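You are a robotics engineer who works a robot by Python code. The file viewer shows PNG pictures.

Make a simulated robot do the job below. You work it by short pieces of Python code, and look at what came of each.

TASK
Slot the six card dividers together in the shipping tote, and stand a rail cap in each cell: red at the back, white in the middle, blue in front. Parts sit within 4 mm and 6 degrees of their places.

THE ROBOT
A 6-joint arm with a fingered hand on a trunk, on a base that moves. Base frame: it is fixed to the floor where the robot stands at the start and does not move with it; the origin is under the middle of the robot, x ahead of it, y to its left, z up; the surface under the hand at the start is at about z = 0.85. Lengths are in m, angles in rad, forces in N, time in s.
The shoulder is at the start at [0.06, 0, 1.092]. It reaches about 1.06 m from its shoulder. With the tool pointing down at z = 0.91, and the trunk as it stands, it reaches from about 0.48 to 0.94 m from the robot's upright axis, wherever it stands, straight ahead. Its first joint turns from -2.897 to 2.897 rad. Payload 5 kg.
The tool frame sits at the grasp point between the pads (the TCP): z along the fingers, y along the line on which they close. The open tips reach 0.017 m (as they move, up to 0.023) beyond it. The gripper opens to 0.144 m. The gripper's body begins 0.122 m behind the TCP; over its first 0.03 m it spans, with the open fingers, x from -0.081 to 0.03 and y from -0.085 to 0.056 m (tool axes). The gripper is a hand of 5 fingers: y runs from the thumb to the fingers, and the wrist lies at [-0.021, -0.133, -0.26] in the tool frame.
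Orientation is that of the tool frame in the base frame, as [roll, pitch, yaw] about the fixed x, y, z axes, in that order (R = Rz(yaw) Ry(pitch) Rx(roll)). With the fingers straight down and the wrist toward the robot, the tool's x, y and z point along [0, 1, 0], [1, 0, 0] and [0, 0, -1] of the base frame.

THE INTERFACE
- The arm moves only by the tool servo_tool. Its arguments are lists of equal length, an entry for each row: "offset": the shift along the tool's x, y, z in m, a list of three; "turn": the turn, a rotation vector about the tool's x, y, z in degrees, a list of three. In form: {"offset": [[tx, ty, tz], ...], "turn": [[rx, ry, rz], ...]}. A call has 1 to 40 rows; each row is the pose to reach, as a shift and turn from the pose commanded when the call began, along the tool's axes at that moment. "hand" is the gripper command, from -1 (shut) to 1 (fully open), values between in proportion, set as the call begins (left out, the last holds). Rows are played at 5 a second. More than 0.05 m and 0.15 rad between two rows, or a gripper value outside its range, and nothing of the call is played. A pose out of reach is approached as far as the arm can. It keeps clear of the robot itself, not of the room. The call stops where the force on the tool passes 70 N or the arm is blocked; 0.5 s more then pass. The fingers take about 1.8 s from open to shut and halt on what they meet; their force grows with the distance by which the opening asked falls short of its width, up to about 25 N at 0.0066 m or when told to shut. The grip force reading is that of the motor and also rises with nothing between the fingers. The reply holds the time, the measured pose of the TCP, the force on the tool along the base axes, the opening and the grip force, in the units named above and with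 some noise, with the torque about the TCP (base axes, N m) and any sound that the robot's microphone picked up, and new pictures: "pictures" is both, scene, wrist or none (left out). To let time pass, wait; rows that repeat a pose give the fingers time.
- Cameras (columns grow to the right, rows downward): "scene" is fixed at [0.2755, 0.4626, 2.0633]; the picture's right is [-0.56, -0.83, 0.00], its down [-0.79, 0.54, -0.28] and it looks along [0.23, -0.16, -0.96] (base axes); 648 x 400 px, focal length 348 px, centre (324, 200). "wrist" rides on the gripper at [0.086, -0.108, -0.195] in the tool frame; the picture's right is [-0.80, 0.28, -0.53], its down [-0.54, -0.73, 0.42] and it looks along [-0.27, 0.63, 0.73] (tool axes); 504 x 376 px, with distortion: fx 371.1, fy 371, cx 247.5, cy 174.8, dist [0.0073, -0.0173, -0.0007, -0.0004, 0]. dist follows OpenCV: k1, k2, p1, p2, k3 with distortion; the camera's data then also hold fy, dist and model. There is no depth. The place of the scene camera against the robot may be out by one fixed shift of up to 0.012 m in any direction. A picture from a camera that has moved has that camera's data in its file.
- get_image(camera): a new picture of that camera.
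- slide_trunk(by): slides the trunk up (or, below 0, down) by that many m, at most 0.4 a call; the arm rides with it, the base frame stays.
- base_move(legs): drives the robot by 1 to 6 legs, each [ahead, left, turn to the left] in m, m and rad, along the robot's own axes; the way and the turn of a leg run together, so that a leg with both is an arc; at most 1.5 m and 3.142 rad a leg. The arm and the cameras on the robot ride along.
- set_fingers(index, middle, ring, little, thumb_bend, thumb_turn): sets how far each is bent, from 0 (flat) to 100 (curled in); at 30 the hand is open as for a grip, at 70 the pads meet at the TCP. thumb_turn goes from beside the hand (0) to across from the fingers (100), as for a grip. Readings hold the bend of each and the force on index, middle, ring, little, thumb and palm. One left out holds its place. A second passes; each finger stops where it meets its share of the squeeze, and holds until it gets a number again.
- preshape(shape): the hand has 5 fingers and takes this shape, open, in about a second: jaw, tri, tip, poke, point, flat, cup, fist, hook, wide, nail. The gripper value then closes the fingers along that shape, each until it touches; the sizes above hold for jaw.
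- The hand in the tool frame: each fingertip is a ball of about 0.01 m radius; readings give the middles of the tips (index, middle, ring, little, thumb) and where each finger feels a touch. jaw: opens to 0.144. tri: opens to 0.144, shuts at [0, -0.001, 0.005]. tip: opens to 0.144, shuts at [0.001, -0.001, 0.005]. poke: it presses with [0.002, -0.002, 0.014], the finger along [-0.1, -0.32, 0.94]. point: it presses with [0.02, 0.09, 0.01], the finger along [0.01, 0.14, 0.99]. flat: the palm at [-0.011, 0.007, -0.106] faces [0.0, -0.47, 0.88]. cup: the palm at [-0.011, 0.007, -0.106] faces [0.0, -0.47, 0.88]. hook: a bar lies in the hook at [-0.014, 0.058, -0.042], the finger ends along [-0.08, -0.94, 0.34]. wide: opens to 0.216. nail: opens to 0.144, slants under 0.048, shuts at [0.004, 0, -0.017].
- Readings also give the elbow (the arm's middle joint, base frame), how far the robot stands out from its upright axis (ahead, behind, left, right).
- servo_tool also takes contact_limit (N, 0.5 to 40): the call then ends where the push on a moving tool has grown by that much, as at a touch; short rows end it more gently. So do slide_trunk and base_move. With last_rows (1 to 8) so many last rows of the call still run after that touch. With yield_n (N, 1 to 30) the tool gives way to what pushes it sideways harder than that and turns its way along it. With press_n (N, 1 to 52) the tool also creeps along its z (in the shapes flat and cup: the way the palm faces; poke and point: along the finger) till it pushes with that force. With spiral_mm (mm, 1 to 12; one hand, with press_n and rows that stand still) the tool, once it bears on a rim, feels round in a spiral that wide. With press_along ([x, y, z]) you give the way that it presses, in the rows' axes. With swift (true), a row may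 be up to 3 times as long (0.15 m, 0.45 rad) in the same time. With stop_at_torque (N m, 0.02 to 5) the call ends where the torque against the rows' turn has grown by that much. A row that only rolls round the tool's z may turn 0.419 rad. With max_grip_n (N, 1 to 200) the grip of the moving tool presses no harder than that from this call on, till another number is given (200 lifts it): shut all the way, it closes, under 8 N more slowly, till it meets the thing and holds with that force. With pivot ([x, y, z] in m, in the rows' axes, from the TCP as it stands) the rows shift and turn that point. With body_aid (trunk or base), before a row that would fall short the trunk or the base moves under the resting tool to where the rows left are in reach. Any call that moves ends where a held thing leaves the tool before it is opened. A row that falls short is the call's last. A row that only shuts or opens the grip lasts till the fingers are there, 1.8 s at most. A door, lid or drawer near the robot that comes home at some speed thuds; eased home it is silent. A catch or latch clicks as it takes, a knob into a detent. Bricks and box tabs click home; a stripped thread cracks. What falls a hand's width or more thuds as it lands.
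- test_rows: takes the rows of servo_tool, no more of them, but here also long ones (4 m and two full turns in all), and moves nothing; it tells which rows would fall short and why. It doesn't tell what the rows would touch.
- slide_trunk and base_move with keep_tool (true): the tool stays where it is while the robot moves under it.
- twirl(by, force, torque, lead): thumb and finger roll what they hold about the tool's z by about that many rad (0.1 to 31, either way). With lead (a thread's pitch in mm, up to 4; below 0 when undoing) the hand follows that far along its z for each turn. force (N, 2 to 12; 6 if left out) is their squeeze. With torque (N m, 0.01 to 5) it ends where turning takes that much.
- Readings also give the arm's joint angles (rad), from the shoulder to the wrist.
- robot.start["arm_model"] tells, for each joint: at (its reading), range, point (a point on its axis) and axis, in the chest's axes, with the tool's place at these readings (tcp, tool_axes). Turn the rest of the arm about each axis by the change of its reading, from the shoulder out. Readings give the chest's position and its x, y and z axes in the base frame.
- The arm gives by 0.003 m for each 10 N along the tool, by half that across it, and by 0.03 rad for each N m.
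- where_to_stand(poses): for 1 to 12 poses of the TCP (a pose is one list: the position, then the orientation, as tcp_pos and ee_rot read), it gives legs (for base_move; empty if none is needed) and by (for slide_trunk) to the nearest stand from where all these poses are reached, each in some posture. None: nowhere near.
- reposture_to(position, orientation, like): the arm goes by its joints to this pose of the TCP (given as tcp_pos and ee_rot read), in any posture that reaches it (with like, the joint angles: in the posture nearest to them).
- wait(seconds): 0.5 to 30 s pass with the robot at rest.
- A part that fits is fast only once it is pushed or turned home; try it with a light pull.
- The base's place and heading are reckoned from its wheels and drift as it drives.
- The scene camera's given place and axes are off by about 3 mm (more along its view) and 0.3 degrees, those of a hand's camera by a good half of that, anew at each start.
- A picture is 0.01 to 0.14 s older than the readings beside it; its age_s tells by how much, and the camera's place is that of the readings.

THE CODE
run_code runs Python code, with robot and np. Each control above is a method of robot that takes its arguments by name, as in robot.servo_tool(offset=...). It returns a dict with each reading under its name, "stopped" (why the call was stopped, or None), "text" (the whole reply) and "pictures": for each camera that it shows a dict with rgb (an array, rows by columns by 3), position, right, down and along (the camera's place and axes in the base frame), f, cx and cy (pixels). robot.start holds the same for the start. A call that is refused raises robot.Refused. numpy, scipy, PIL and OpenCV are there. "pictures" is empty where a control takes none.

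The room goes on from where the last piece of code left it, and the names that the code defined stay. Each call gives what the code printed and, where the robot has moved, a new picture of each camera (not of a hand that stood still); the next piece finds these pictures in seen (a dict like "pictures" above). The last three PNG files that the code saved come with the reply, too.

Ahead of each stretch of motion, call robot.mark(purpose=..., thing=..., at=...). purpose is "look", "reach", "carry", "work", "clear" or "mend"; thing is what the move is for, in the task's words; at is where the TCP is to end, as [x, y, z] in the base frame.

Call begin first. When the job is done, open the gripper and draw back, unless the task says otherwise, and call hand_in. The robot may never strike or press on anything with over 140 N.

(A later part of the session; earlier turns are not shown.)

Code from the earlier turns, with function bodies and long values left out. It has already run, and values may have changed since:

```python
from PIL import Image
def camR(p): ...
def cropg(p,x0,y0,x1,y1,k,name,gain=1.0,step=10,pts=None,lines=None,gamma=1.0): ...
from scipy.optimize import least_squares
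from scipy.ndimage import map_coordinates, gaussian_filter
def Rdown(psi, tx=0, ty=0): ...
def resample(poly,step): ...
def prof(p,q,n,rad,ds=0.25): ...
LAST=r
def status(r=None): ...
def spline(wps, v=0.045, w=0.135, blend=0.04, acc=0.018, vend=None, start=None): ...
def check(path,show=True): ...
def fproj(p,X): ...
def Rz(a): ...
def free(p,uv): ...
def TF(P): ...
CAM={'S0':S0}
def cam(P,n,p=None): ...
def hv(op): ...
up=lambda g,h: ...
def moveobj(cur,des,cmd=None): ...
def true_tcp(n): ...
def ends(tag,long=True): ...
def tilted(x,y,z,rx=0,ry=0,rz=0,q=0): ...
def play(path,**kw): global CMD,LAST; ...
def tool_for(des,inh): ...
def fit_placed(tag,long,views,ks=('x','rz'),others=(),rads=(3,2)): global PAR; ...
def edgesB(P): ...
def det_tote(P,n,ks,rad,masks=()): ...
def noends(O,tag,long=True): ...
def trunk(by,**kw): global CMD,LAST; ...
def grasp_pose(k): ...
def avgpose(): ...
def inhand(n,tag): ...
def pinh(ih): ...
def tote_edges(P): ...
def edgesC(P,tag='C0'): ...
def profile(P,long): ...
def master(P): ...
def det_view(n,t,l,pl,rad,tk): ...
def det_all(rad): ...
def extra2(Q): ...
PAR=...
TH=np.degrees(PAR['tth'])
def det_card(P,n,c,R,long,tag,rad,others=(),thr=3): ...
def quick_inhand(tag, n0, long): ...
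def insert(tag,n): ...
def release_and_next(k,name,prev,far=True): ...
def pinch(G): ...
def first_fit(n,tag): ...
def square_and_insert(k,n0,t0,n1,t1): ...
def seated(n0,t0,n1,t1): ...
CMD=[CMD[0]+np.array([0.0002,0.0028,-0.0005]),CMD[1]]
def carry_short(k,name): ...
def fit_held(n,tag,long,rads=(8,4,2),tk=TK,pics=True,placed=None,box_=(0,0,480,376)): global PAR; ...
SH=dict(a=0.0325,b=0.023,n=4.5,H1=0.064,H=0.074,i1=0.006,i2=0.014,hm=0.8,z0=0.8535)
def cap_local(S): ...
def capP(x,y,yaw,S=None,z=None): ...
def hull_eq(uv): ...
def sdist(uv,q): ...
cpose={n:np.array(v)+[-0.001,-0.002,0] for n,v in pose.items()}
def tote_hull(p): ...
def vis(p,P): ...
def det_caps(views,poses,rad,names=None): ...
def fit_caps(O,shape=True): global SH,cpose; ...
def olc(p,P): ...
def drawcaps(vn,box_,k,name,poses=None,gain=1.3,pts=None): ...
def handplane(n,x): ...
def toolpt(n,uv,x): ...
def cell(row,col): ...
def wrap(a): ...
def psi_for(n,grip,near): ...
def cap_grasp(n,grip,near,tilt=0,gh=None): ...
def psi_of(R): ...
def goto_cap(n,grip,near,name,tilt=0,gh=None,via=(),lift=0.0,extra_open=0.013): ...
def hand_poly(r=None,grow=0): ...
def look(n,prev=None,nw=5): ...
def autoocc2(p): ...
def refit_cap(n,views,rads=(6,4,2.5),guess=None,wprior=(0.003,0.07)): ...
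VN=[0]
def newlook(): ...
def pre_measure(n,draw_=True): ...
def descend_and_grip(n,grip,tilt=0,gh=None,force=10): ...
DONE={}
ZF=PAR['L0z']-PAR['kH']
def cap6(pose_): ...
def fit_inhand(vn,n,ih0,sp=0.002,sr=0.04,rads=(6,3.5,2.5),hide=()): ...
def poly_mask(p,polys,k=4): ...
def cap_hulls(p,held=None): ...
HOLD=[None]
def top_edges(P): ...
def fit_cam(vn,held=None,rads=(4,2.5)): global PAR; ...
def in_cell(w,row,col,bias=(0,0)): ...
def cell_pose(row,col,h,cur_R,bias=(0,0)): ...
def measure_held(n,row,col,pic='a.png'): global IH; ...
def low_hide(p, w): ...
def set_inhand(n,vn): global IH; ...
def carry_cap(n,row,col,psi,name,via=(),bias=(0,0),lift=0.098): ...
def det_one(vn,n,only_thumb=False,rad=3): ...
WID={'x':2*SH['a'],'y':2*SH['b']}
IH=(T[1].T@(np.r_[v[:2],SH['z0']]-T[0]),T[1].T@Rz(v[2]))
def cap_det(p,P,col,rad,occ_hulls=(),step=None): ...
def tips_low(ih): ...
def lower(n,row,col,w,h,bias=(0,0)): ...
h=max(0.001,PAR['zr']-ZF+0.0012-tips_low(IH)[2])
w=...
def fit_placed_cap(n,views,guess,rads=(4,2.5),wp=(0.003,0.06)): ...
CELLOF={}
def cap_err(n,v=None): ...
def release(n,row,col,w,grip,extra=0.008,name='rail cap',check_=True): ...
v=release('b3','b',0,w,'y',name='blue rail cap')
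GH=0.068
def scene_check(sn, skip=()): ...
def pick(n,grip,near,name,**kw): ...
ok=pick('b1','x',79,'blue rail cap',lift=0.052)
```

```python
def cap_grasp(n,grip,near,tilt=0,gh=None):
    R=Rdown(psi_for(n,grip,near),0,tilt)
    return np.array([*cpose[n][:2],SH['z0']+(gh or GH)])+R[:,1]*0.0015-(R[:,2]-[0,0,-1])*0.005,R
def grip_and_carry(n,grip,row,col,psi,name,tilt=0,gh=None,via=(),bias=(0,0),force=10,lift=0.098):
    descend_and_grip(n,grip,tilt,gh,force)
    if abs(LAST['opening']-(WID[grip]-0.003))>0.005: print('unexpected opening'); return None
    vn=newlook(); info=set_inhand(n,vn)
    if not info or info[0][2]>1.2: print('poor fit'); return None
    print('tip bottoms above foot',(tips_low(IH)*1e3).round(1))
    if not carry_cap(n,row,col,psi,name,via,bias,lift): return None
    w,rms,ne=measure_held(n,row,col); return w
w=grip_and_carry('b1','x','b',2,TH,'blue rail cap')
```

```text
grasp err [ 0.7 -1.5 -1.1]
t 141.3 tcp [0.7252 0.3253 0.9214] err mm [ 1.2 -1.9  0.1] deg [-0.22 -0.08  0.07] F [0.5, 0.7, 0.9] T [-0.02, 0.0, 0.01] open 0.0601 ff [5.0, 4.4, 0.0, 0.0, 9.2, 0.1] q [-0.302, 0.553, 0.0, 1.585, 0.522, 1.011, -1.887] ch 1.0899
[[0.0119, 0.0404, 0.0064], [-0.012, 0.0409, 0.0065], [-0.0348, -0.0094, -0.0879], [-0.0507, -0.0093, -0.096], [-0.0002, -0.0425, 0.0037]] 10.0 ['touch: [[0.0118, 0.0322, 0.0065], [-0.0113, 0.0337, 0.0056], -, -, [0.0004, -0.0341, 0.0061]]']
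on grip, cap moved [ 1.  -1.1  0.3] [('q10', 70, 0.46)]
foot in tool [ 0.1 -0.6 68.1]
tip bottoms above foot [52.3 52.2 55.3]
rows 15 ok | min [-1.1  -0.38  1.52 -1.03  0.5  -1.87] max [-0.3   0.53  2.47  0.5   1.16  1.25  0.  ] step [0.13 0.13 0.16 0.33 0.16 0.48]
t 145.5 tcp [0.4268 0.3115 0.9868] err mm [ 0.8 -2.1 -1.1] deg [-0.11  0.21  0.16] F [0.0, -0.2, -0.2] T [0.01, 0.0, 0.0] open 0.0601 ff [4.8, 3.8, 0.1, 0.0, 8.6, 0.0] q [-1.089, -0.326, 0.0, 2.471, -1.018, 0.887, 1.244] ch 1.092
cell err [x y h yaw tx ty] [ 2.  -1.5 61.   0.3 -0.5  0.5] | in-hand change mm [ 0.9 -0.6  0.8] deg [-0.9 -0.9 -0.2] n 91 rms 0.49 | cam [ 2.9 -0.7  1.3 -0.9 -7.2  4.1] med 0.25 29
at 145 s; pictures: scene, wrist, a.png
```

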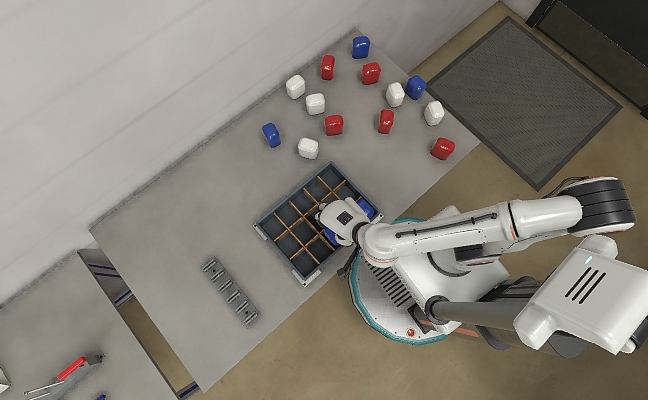

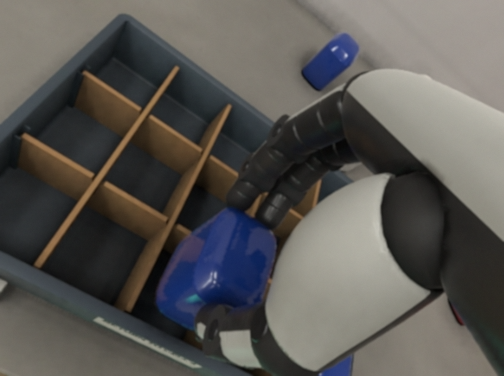

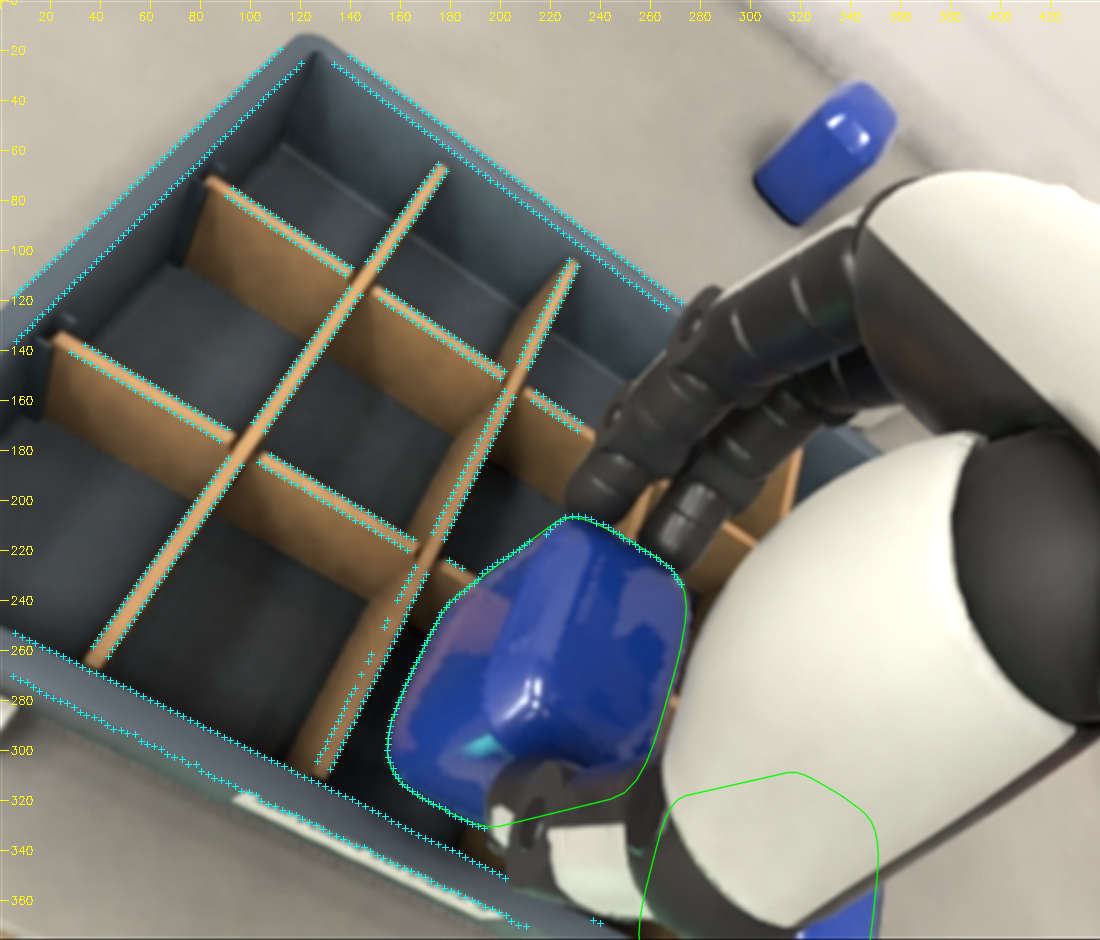

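```python
def need_h(rim_side):
    t=tips_low(IH); div=PAR['L0z']-ZF; rim=PAR['zr']-ZF
    hf=(rim if rim_side=='f' else div)+0.0012-t[:2].min(); ht=(rim if rim_side=='t' else div)+0.0012-t[2]
    return max(0.0006,hf,ht)
def lower_trunk(n,row,col,w,h,bias=(0,0),by=0.05):
    des=cell_pose(row,col,h+by,w[1],bias); g=moveobj(w,des)
    pa=spline([g],acc=0.008)
    if not check(pa,False): check(pa); return False
    play(pa); trunk(-by); status(); return True
h=need_h('t'); print(h)
if lower_trunk('b1','b',2,w,h): w,rms,ne=measure_held('b1','b',2)
```

```text
0.0006
t 147.3 tcp [0.4252 0.3129 0.928 ] err mm [ 1.  -1.6  0.5] deg [ 0.29 -0.14 -0.14] F [0.2, -0.1, -1.5] T [0.02, -0.02, 0.03] open 0.06 ff [5.0, 4.6, 0.0, 0.1, 8.9, 0.0] q [-1.093, -0.314, 0.0, 2.491, -1.033, 0.86, 1.302] ch 1.0412
cell err [x y h yaw tx ty] [ 0.2  0.6  2.6 -0.7 -1.4 -1.1] | in-hand change mm [-0.2 -0.1  0.1] deg [-1.   0.8  0.4] n 37 rms 0.70 | cam [ 3.  -1.1  0.5 -0.9 -7.7  2.4] med 0.22 30
at 147 s; pictures: scene, wrist, a.png
```

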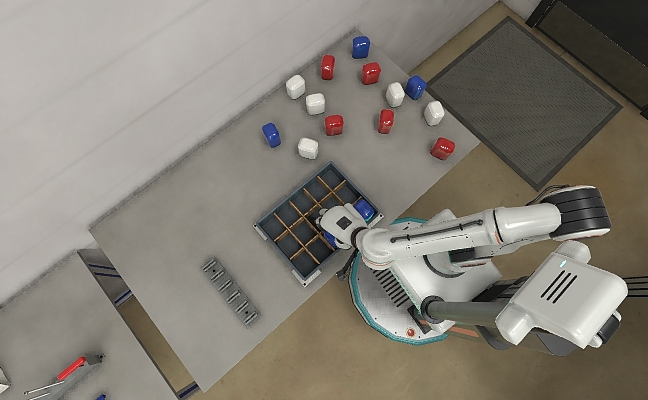

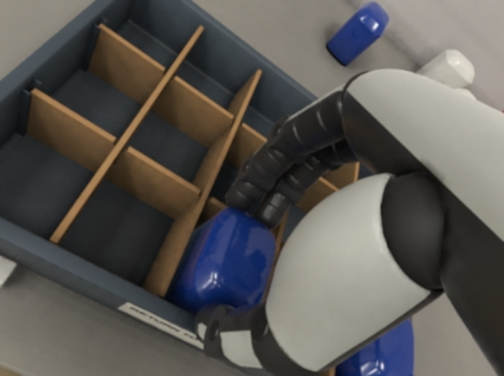

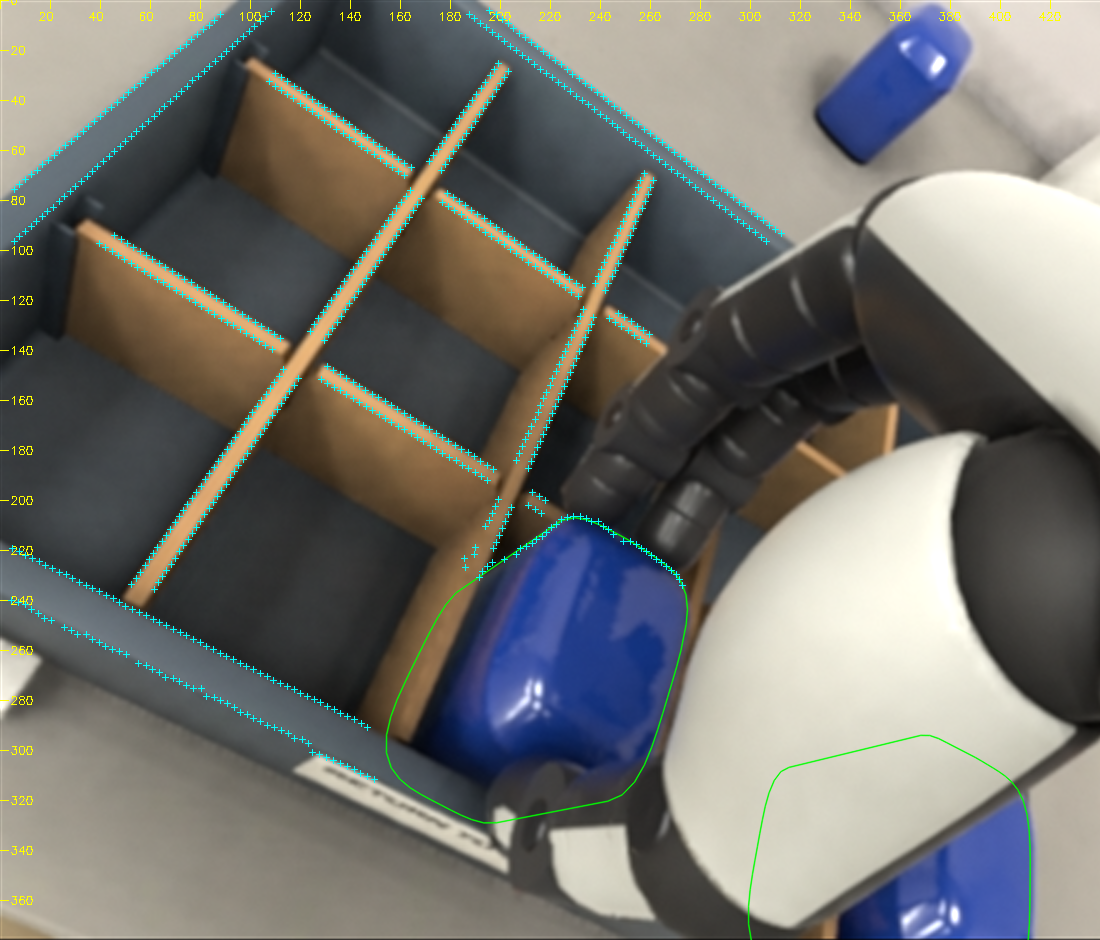

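```python
v=release('b1','b',2,w,'x',name='blue rail cap')
ok=pick('b4','x',7,'blue rail cap',lift=0.055,via=[(np.array([0.58,0.1,0.985]),Rdown(7))]); print(ok)
```

```text
[] 0.0756 [0.0, 0.0, 0.0, 0.0, 0.0, 0.1]
b1 settled [ 0.7 -0.3 -0.9] [('q13', 29, 0.67)]
rows 20 ok | min [-1.09 -0.5   1.63 -1.01  0.56 -1.41] max [0.65 0.37 2.48 0.44 0.97 1.24 0.  ] step [0.16 0.09 0.11 0.18 0.09 0.26]
t 154.0 tcp [ 0.7333 -0.2807  0.9555] err mm [ 1.1 -1.  -0.3] deg [ 0.2  -0.24  0.21] F [1.1, 0.0, -0.3] T [-0.02, 0.01, 0.0] open 0.0797 ff [0.0, 0.1, 0.0, 0.0, 0.0, 0.1] q [0.653, 0.368, 0.0, 1.648, 0.445, 0.871, -1.419] ch 1.041
b4 shift mm [-2.1  0.3] deg 0.4 [('q14', 81, 0.56), ('q14_s', 47, 0.42)]
doubt: [] | placed by scene:  b3[0.3 0.6 0.7] b1[ 0.1 -1.2  1.5]
True
at 154 s; pictures: scene, wrist, a.png
```

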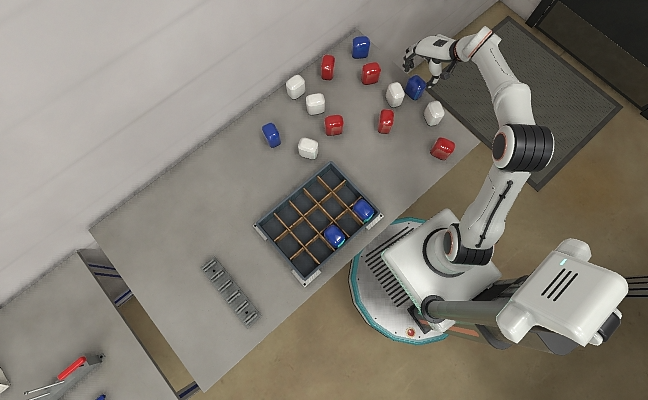

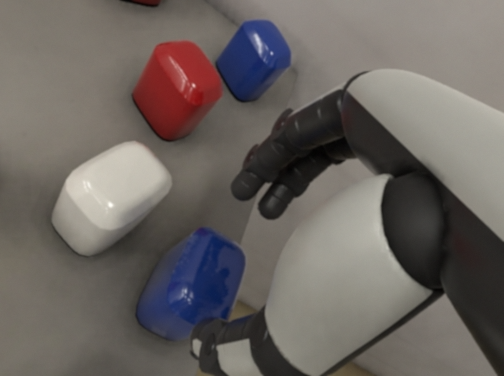

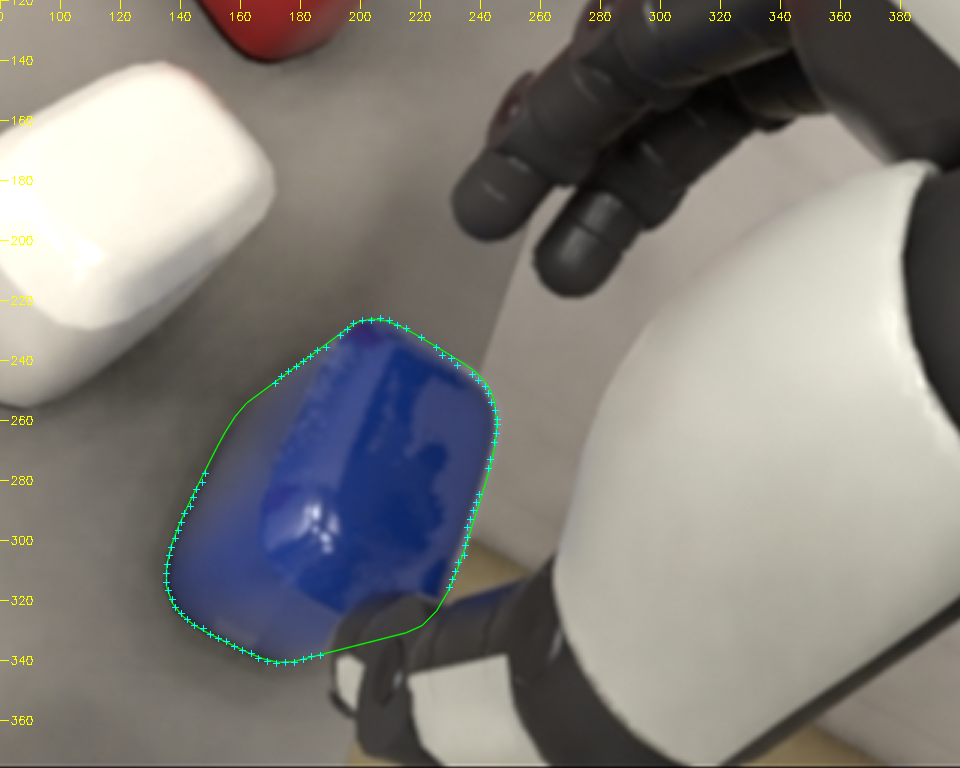

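```python
GH=0.0672
w=grip_and_carry('b4','x','b',1,TH,'blue rail cap',via=[(np.array([0.53,0.17,1.025]),Rdown(TH))])
```

```text
grasp err [ 0.3 -0.6 -0.7]
t 156.8 tcp [ 0.7302 -0.2804  0.9202] err mm [ 1.4 -2.2 -1. ] deg [ 0.08 -0.2  -0.  ] F [0.1, 0.0, 0.6] T [-0.03, -0.01, -0.02] open 0.0613 ff [3.5, 5.3, 0.0, 0.0, 8.8, 0.0] q [0.656, 0.394, 0.0, 1.7, 0.525, 0.801, -1.48] ch 1.041
[[0.0118, 0.0395, 0.0053], [-0.013, 0.0399, 0.0058], [-0.0344, -0.0102, -0.0831], [-0.051, -0.0114, -0.0916], [-0.0002, -0.0441, 0.0044]] 10.0 ['touch: [[0.0106, 0.0323, 0.0054], [-0.0119, 0.032, 0.0064], -, -, [0.0001, -0.0349, 0.0042]]']
on grip, cap moved [-0.4  0.4 -0.9] [('q15', 69, 0.53)]
foot in tool [ 0.8 -2.4 66.6]
tip bottoms above foot [52.3 51.8 52.9]
rows 19 ok | min [-0.93 -0.6   1.6  -0.88  0.7  -1.44] max [0.65 0.38 2.52 0.48 1.02 0.89 0.  ] step [0.17 0.11 0.13 0.17 0.09 0.25]
t 161.6 tcp [0.4364 0.2465 0.9854] err mm [ 0.4  0.  -1.1] deg [ 0.15  0.33 -0.01] F [0.3, 0.1, 0.0] T [0.05, 0.01, 0.0] open 0.0612 ff [4.4, 5.3, 0.0, 0.0, 9.7, 0.1] q [-0.918, -0.581, 0.0, 2.522, -0.867, 0.941, 0.874] ch 1.042
cell err [x y h yaw tx ty] [ 1.4 -0.5 62.7  1.2 -0.4  0.2] | in-hand change mm [ 0.8 -0.7  0.3] deg [-0.9 -0.5 -1.3] n 87 rms 0.63 | cam [ 2.4 -1.1  1.  -2.7 -2.   1.7] med 0.17 34
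at 162 s; pictures: scene, wrist, a.png
```

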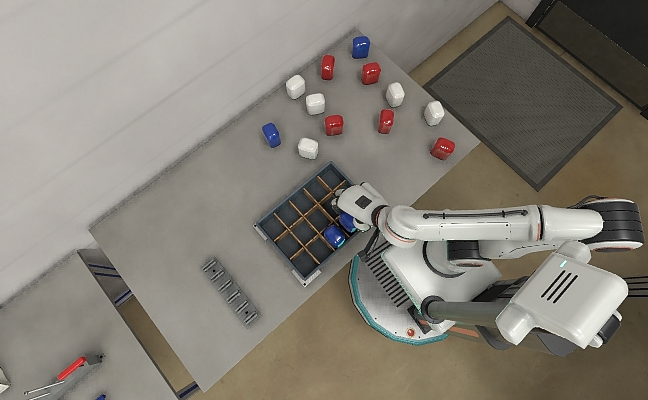

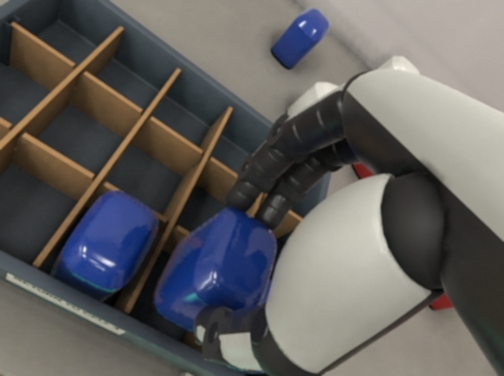

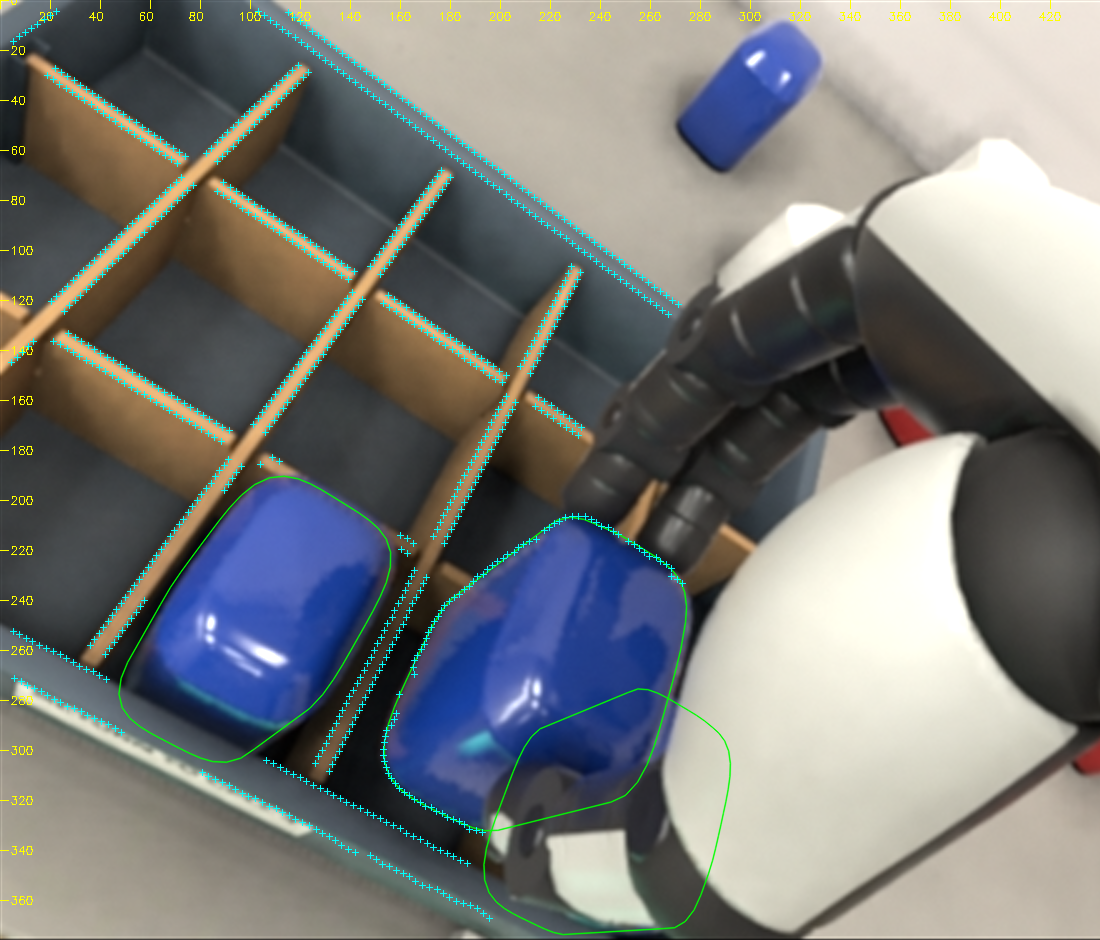

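```python
def finish(n,row,col,w,grip,rim_side,name,by=None,bias=(0,0),h=None,extra=0.008):
    global IH
    h=h or need_h(rim_side); print('h %.1f'%(h*1e3))
    ok=lower_trunk(n,row,col,w,h,bias,by) if by else lower(n,row,col,w,h,bias)
    if not ok: return False
    ih=IH; w2,rms,ne=measure_held(n,row,col,'b.png'); IH=ih
    T=true_tcp('q%d'%VN[0]); w=(T[0]+T[1]@IH[0],T[1]@IH[1]); e=in_cell(w,row,col); e[:2]-=np.array(bias)*1e3; print('rigid:',e.round(1))
    if np.abs(in_cell(w2,row,col)-in_cell(w,row,col))[:3].max()>2.5: print('cap shifted in hand'); return False
    if np.hypot(*e[:2])>1.7 or e[2]>h*1e3+2.5:
        g=moveobj(w,cell_pose(row,col,h if e[2]>h*1e3+1.5 else e[2]/1e3,w[1],bias)); play([g]); 
        w2,rms,ne=measure_held(n,row,col,'b.png'); IH=ih; T=true_tcp('q%d'%VN[0]); w=(T[0]+T[1]@IH[0],T[1]@IH[1]); e=in_cell(w,row,col); e[:2]-=np.array(bias)*1e3; print('rigid:',e.round(1))
        if np.hypot(*e[:2])>2.2: return False
    release(n,row,col,w,grip,extra,name); return True
ok=finish('b4','b',1,w,'x','t','blue rail cap',by=0.057); print(ok)
```

```text
h 2.4
t 163.4 tcp [0.437  0.246  0.9248] err mm [ 2.2 -0.6 -1.3] deg [-0.19 -0.29  0.  ] F [0.7, 0.3, -0.5] T [-0.01, 0.03, 0.0] open 0.0612 ff [4.2, 5.5, 0.0, 0.0, 9.7, 0.1] q [-0.93, -0.574, 0.0, 2.527, -0.887, 0.951, 0.911] ch 0.9838
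cell err [x y h yaw tx ty] [ 1.1 -1.   1.4 -0.4 -1.7  0.2] | in-hand change mm [-0.6 -0.2  0.1] deg [-1.1  0.   0.4] n 37 rms 0.75 | cam [ 1.2 -0.2  0.5 -1.1 -3.   3.6] med 0.24 36
rigid: [ 0.7 -0.4  1.5  0.  -0.6  0.2]
[] 0.0746 [0.0, 0.0, 0.0, 0.1, 0.1, 0.0]
b4 settled [ 1.1 -0.5 -2.7] [('q18', 28, 0.82)]
True
at 165 s; pictures: scene, wrist, b.png, a.png
```

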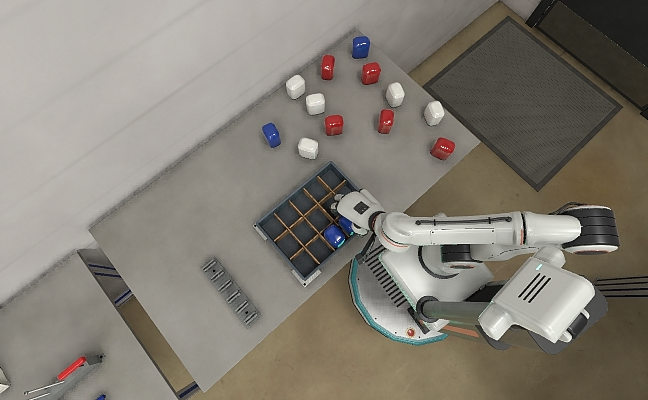

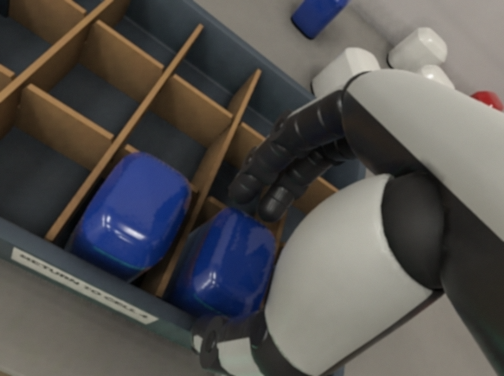

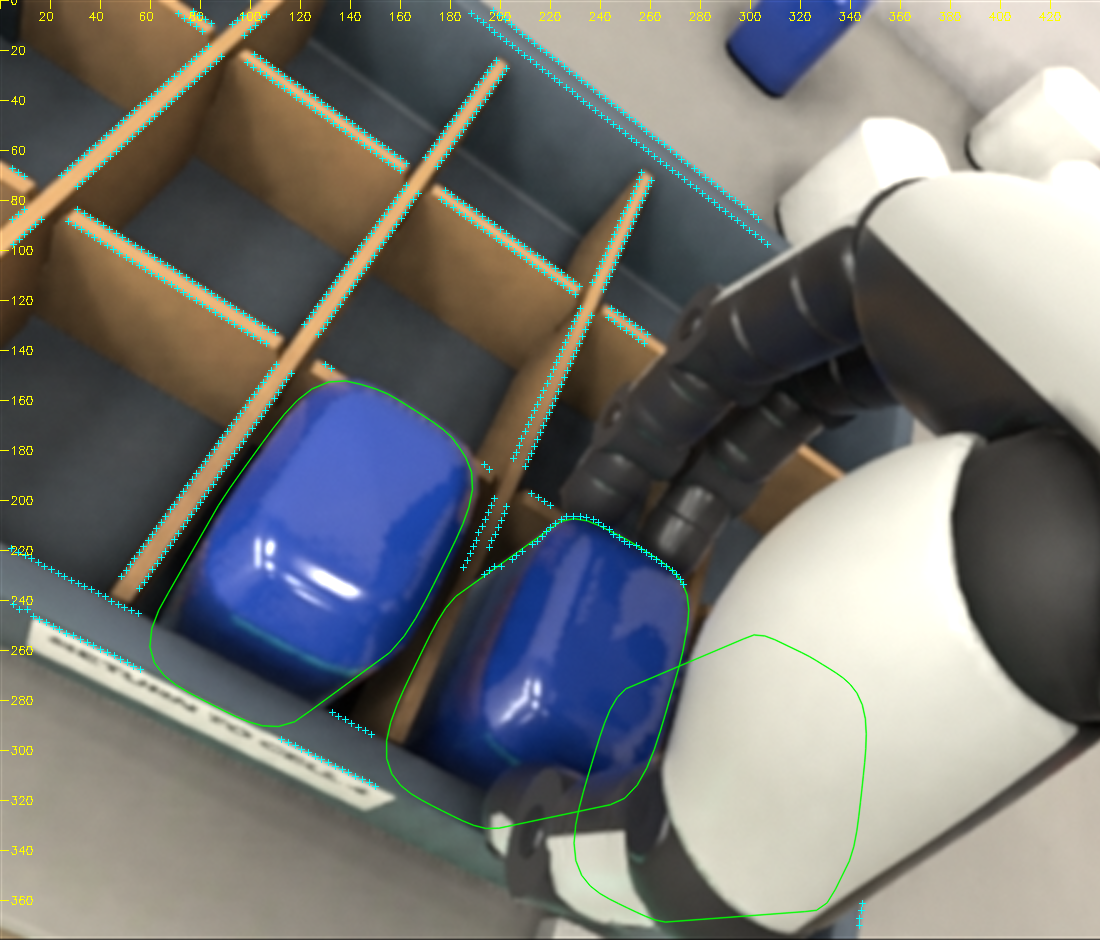

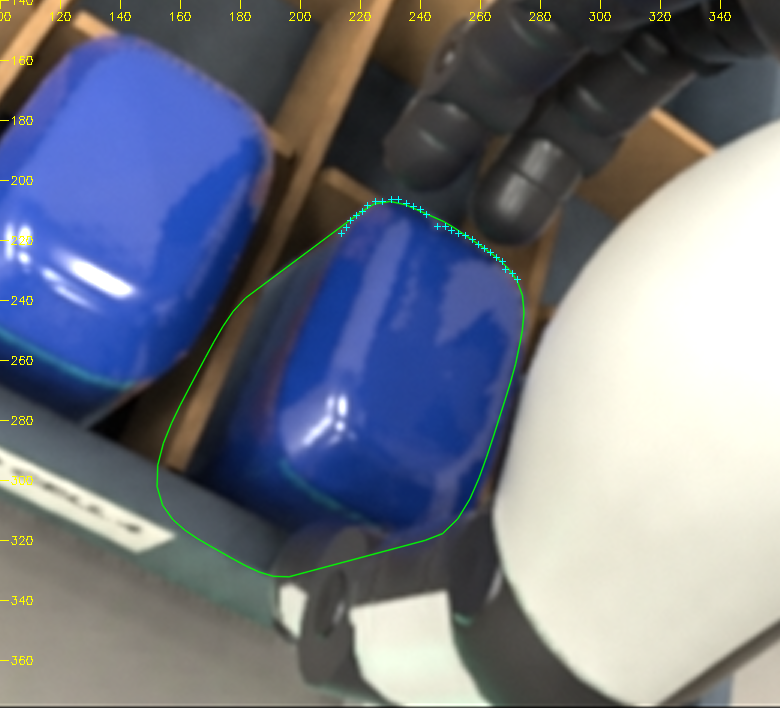

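```python
import inspect
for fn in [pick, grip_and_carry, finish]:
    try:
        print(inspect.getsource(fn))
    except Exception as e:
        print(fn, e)
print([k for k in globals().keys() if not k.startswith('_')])
status()
```

```text
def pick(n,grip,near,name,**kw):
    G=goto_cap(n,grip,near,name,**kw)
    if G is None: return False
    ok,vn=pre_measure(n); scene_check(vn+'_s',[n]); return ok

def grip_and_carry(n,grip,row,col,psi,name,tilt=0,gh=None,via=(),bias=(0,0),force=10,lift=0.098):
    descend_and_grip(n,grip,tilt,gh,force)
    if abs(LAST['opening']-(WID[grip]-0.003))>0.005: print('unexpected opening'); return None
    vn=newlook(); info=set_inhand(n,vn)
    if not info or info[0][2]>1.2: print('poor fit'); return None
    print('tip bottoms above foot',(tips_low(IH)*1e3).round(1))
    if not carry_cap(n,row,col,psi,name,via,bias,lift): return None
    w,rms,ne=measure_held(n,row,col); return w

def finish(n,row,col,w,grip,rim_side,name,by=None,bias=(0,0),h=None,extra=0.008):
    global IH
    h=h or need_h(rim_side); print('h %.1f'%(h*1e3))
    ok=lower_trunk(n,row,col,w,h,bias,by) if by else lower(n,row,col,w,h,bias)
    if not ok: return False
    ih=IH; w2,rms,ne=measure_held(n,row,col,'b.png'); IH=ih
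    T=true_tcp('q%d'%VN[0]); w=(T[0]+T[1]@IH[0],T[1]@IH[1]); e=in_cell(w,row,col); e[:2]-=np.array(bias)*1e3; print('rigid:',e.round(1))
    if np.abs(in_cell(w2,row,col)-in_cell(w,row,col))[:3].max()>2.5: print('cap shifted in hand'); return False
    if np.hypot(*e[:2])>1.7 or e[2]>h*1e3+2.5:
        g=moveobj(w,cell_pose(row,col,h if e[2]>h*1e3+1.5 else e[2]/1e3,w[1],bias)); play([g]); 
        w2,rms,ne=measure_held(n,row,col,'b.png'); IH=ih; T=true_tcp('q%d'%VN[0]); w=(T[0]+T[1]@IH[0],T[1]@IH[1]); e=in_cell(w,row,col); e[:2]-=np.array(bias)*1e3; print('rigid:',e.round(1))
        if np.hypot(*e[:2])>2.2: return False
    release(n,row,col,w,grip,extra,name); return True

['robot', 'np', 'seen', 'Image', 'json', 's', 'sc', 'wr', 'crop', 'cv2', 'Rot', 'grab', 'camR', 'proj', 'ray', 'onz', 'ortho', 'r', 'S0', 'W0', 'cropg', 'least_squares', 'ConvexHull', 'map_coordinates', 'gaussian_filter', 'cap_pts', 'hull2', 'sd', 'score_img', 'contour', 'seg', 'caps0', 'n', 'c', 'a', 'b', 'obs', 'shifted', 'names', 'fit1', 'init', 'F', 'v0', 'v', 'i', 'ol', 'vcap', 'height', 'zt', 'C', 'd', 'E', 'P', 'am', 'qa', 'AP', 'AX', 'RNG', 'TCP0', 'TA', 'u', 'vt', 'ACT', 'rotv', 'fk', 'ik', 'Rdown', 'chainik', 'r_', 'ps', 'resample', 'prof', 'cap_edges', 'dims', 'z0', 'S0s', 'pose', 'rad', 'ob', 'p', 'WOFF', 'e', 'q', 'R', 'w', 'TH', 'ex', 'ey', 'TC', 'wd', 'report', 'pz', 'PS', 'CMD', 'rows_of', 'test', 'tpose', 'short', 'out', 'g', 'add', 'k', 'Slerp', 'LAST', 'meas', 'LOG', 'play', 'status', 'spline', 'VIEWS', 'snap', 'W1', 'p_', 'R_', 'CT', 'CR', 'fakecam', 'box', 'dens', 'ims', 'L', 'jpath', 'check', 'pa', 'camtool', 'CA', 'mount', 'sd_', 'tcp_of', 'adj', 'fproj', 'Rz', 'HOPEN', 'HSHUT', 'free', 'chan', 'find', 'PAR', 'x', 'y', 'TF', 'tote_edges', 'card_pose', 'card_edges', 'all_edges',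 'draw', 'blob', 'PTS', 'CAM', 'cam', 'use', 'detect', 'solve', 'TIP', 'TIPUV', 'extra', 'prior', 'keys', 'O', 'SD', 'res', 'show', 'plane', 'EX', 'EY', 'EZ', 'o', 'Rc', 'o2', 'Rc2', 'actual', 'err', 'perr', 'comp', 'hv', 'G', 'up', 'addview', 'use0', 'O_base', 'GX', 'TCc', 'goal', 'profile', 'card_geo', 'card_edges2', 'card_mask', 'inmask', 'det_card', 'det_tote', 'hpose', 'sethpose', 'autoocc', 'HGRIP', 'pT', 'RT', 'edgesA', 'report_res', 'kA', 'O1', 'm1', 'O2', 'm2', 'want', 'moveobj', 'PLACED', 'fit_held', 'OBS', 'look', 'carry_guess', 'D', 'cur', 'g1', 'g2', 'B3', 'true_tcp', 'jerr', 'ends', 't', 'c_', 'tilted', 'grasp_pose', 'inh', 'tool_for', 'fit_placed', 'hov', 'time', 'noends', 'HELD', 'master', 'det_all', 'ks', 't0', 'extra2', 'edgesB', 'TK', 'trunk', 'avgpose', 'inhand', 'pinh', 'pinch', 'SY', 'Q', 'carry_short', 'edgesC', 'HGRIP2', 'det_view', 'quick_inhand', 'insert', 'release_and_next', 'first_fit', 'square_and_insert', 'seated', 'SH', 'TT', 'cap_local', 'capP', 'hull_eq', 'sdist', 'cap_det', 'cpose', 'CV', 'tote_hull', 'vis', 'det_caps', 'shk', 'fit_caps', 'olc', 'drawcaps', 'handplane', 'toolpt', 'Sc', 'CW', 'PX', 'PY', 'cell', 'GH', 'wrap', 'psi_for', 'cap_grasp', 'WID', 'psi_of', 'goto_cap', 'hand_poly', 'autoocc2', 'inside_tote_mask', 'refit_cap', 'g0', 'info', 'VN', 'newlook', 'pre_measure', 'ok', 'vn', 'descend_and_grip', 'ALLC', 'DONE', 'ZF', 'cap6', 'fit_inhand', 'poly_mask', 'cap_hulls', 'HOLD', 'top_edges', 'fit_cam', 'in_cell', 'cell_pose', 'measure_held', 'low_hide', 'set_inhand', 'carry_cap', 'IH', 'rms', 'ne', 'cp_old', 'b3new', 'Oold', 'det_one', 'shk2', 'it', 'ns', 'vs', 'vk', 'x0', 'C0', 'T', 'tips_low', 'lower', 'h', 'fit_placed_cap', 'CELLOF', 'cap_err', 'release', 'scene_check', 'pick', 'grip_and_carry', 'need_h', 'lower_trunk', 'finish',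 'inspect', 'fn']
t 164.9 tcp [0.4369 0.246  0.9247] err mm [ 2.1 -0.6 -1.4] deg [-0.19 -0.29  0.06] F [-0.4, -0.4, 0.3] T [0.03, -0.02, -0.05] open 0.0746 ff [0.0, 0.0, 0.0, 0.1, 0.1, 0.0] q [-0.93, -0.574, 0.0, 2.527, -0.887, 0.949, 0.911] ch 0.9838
at 165 s; pictures: none, as the robot has not moved
```

```python
r_=robot.get_image(camera='scene'); 
im=Image.fromarray(r_['pictures']['scene']['rgb']); im.resize((1296,800),Image.LANCZOS).save('a.png')
```

```text
at 165 s; pictures: a.png
```

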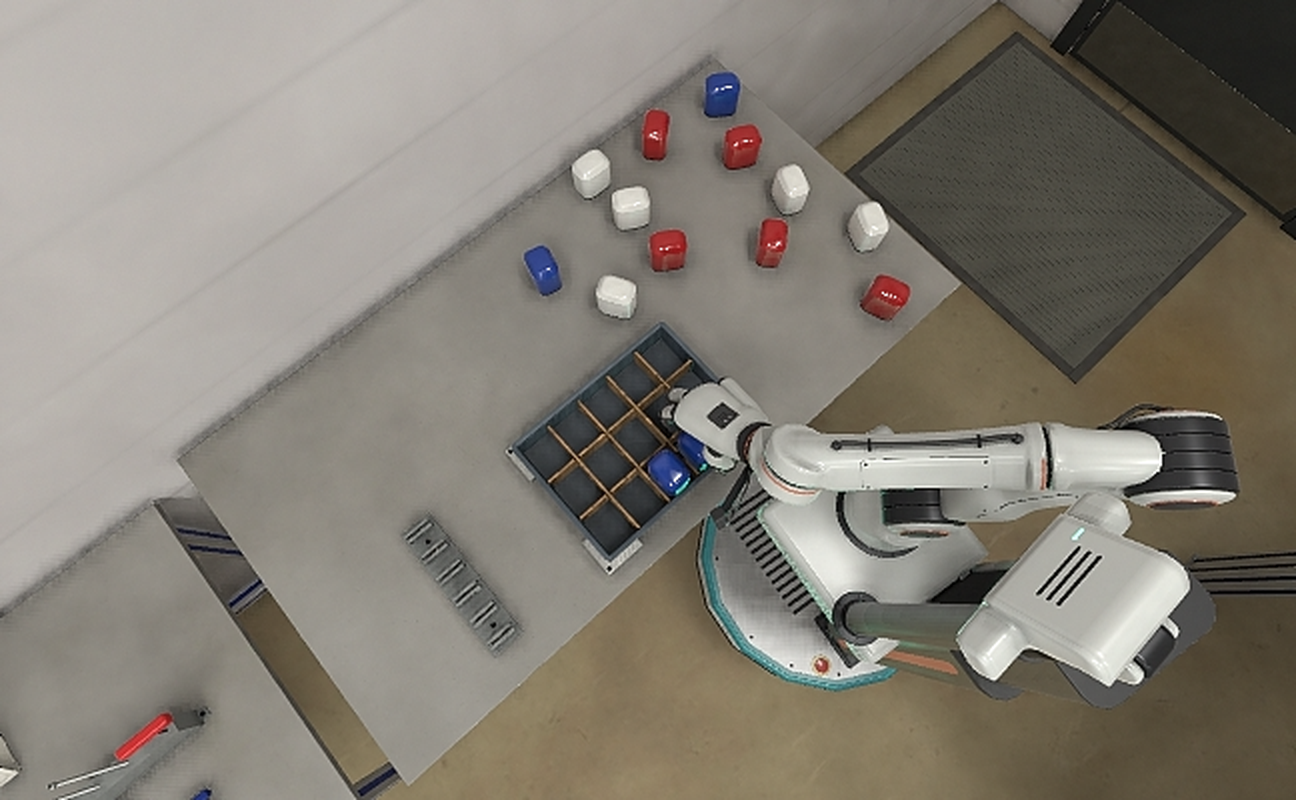

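```python
robot.mark(purpose='clear',thing='blue rail cap',at=up(CMD,0.107)[0].tolist())
trunk(0.107); status()
G=cap_grasp('r3','x',28); print(G[0],psi_of(G[1]))
via=[(np.array([0.53,0.10,1.02]),Rdown(12)),(np.array([0.53,-0.08,1.0]),Rdown(22))]
ok=pick('r3','x',28,'red rail cap',via=via); print(ok)
```

```text
t 166.8 tcp [0.4359 0.2444 1.0312] err mm [ 1.1 -2.2 -1.9] deg [-0.19 -0.29  0.06] F [0.3, -1.1, -0.2] T [-0.02, -0.04, 0.02] open 0.0746 ff [0.0, 0.1, 0.0, 0.0, 0.0, 0.0] q [-0.93, -0.576, 0.0, 2.531, -0.887, 0.948, 0.913] ch 1.091
[ 0.47177016 -0.20160624  0.92095027] 28.303244636658402
rows 15 would fall short: row 3 (row 3: joint 3 at its end (1 is at the shoulder); short by 0.021 m and 0.017 rad; ano | min [-0.87 -0.63  2.3  -0.85  0.59 -2.29] max [ 0.99 -0.05  2.57  0.53  1.19  0.85  0.01] step [0.2  0.08 0.05 0.27 0.11 0.43]
False
at 167 s; pictures: scene, wrist
```

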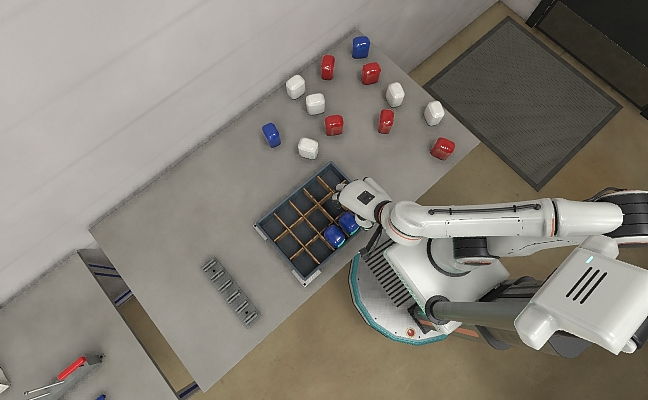

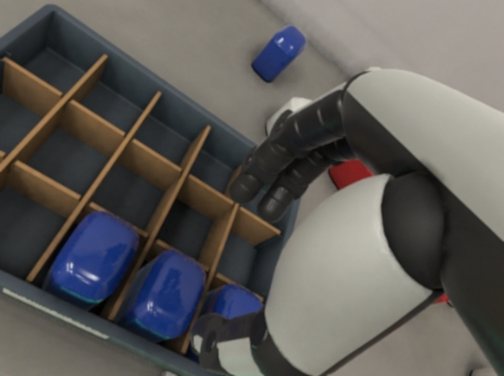

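```python
via=[(np.array([0.56,0.14,1.025]),Rdown(12)),(np.array([0.595,0.0,1.015]),Rdown(18)),(np.array([0.55,-0.14,1.0]),Rdown(24))]
ok=pick('r3','x',28,'red rail cap',via=via); print(ok)
```

```text
rows 16 ok | min [-0.87 -0.58  2.29 -0.85  0.54 -2.29] max [ 0.99 -0.05  2.53  0.54  1.19  0.85  0.  ] step [0.19 0.06 0.04 0.26 0.12 0.4 ]
t 170.8 tcp [ 0.4735 -0.2028  0.9515] err mm [ 1.7 -1.2 -3.5] deg [ 0.48 -0.04 -0.05] F [0.8, 0.0, -0.8] T [-0.01, -0.03, 0.0] open 0.0788 ff [0.0, 0.1, 0.0, 0.0, 0.1, 0.0] q [0.986, -0.04, 0.0, 2.309, 0.49, 1.159, -2.295] ch 1.0915
r3 shift mm [-0.5  0.3] deg 0.0 [('q19', 92, 0.49), ('q19_s', 55, 0.23)]
doubt: [] | placed by scene:  b3[0.3 0.5 0.9] b1[ 0.3 -1.3  0.9] b4[ 0.4 -1.6  2.2]
True
at 171 s; pictures: scene, wrist, a.png
```

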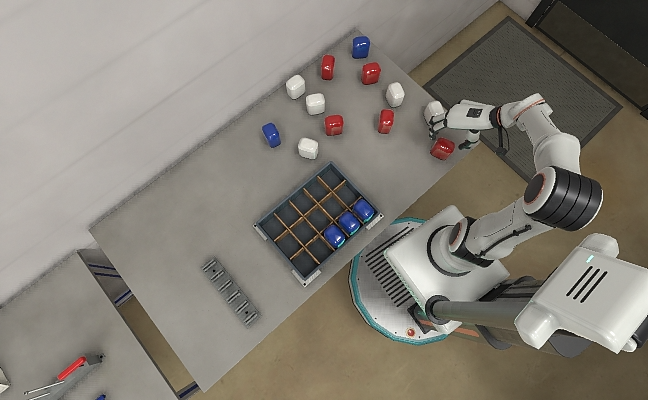

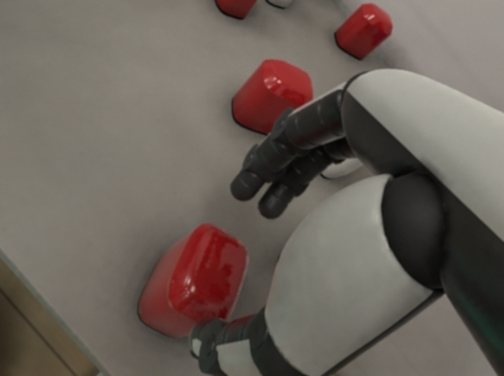

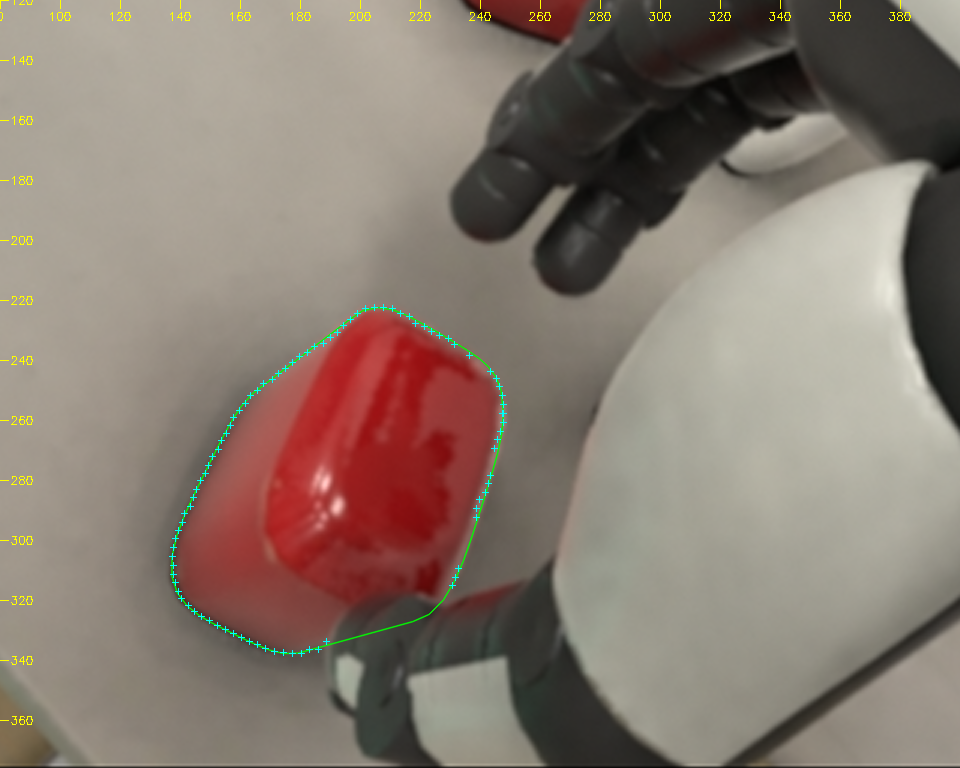

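```python
via=[(np.array([0.55,-0.14,1.022]),Rdown(24)),(np.array([0.60,0.0,1.022]),Rdown(17))]
w=grip_and_carry('r3','x','r',0,7.4,'red rail cap',via=via)
```

```text
grasp err [-1.2  0.8 -0. ]
t 173.5 tcp [ 0.4694 -0.2006  0.9214] err mm [ 0.3 -0.7 -2.1] deg [ 0.35  0.08 -0.26] F [-1.3, 0.5, 0.0] T [0.03, -0.02, 0.01] open 0.0623 ff [4.4, 5.2, 0.0, 0.0, 9.7, 0.0] q [0.991, 0.012, 0.0, 2.346, 0.557, 1.089, -2.356] ch 1.0915
[[0.0132, 0.0393, 0.0049], [-0.0124, 0.0411, 0.0047], [-0.0351, -0.0091, -0.0876], [-0.0501, -0.0097, -0.0963], [0.0001, -0.0431, 0.0038]] 9.8 ['touch: [[0.0116, 0.0318, 0.0054], [-0.011, 0.0327, 0.0048], -, -, [-0.0002, -0.0342, 0.0052]]']
on grip, cap moved [-0.1 -0.1  0.2] [('q20', 69, 0.59)]
foot in tool [-1.6 -0.8 67.6]
tip bottoms above foot [53.6 53.7 54.5]
rows 16 ok | min [-0.44 -0.31  2.25 -0.62  0.45 -2.33] max [ 0.99 -0.02  2.37  0.52  1.29  0.62  0.  ] step [0.15 0.07 0.05 0.26 0.11 0.39]
t 177.9 tcp [0.6074 0.2012 0.986 ] err mm [ 3.1 -1.7 -1.4] deg [0.12 0.02 0.05] F [-0.3, 0.4, -0.8] T [0.01, -0.01, 0.02] open 0.0606 ff [4.2, 4.4, 0.0, 0.0, 8.8, 0.0] q [-0.433, -0.161, 0.0, 2.334, -0.607, 0.443, 0.606] ch 1.0919
cell err [x y h yaw tx ty] [ 2.7 -2.6 60.7 -0.5 -1.9  0.5] | in-hand change mm [ 0.6 -1.4  0.7] deg [-2.  -0.7  0.3] n 88 rms 0.49 | cam [ 0.9 -0.3  1.3 -3.6 -0.2  2.3] med 0.26 18
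at 178 s; pictures: scene, wrist, a.png
```

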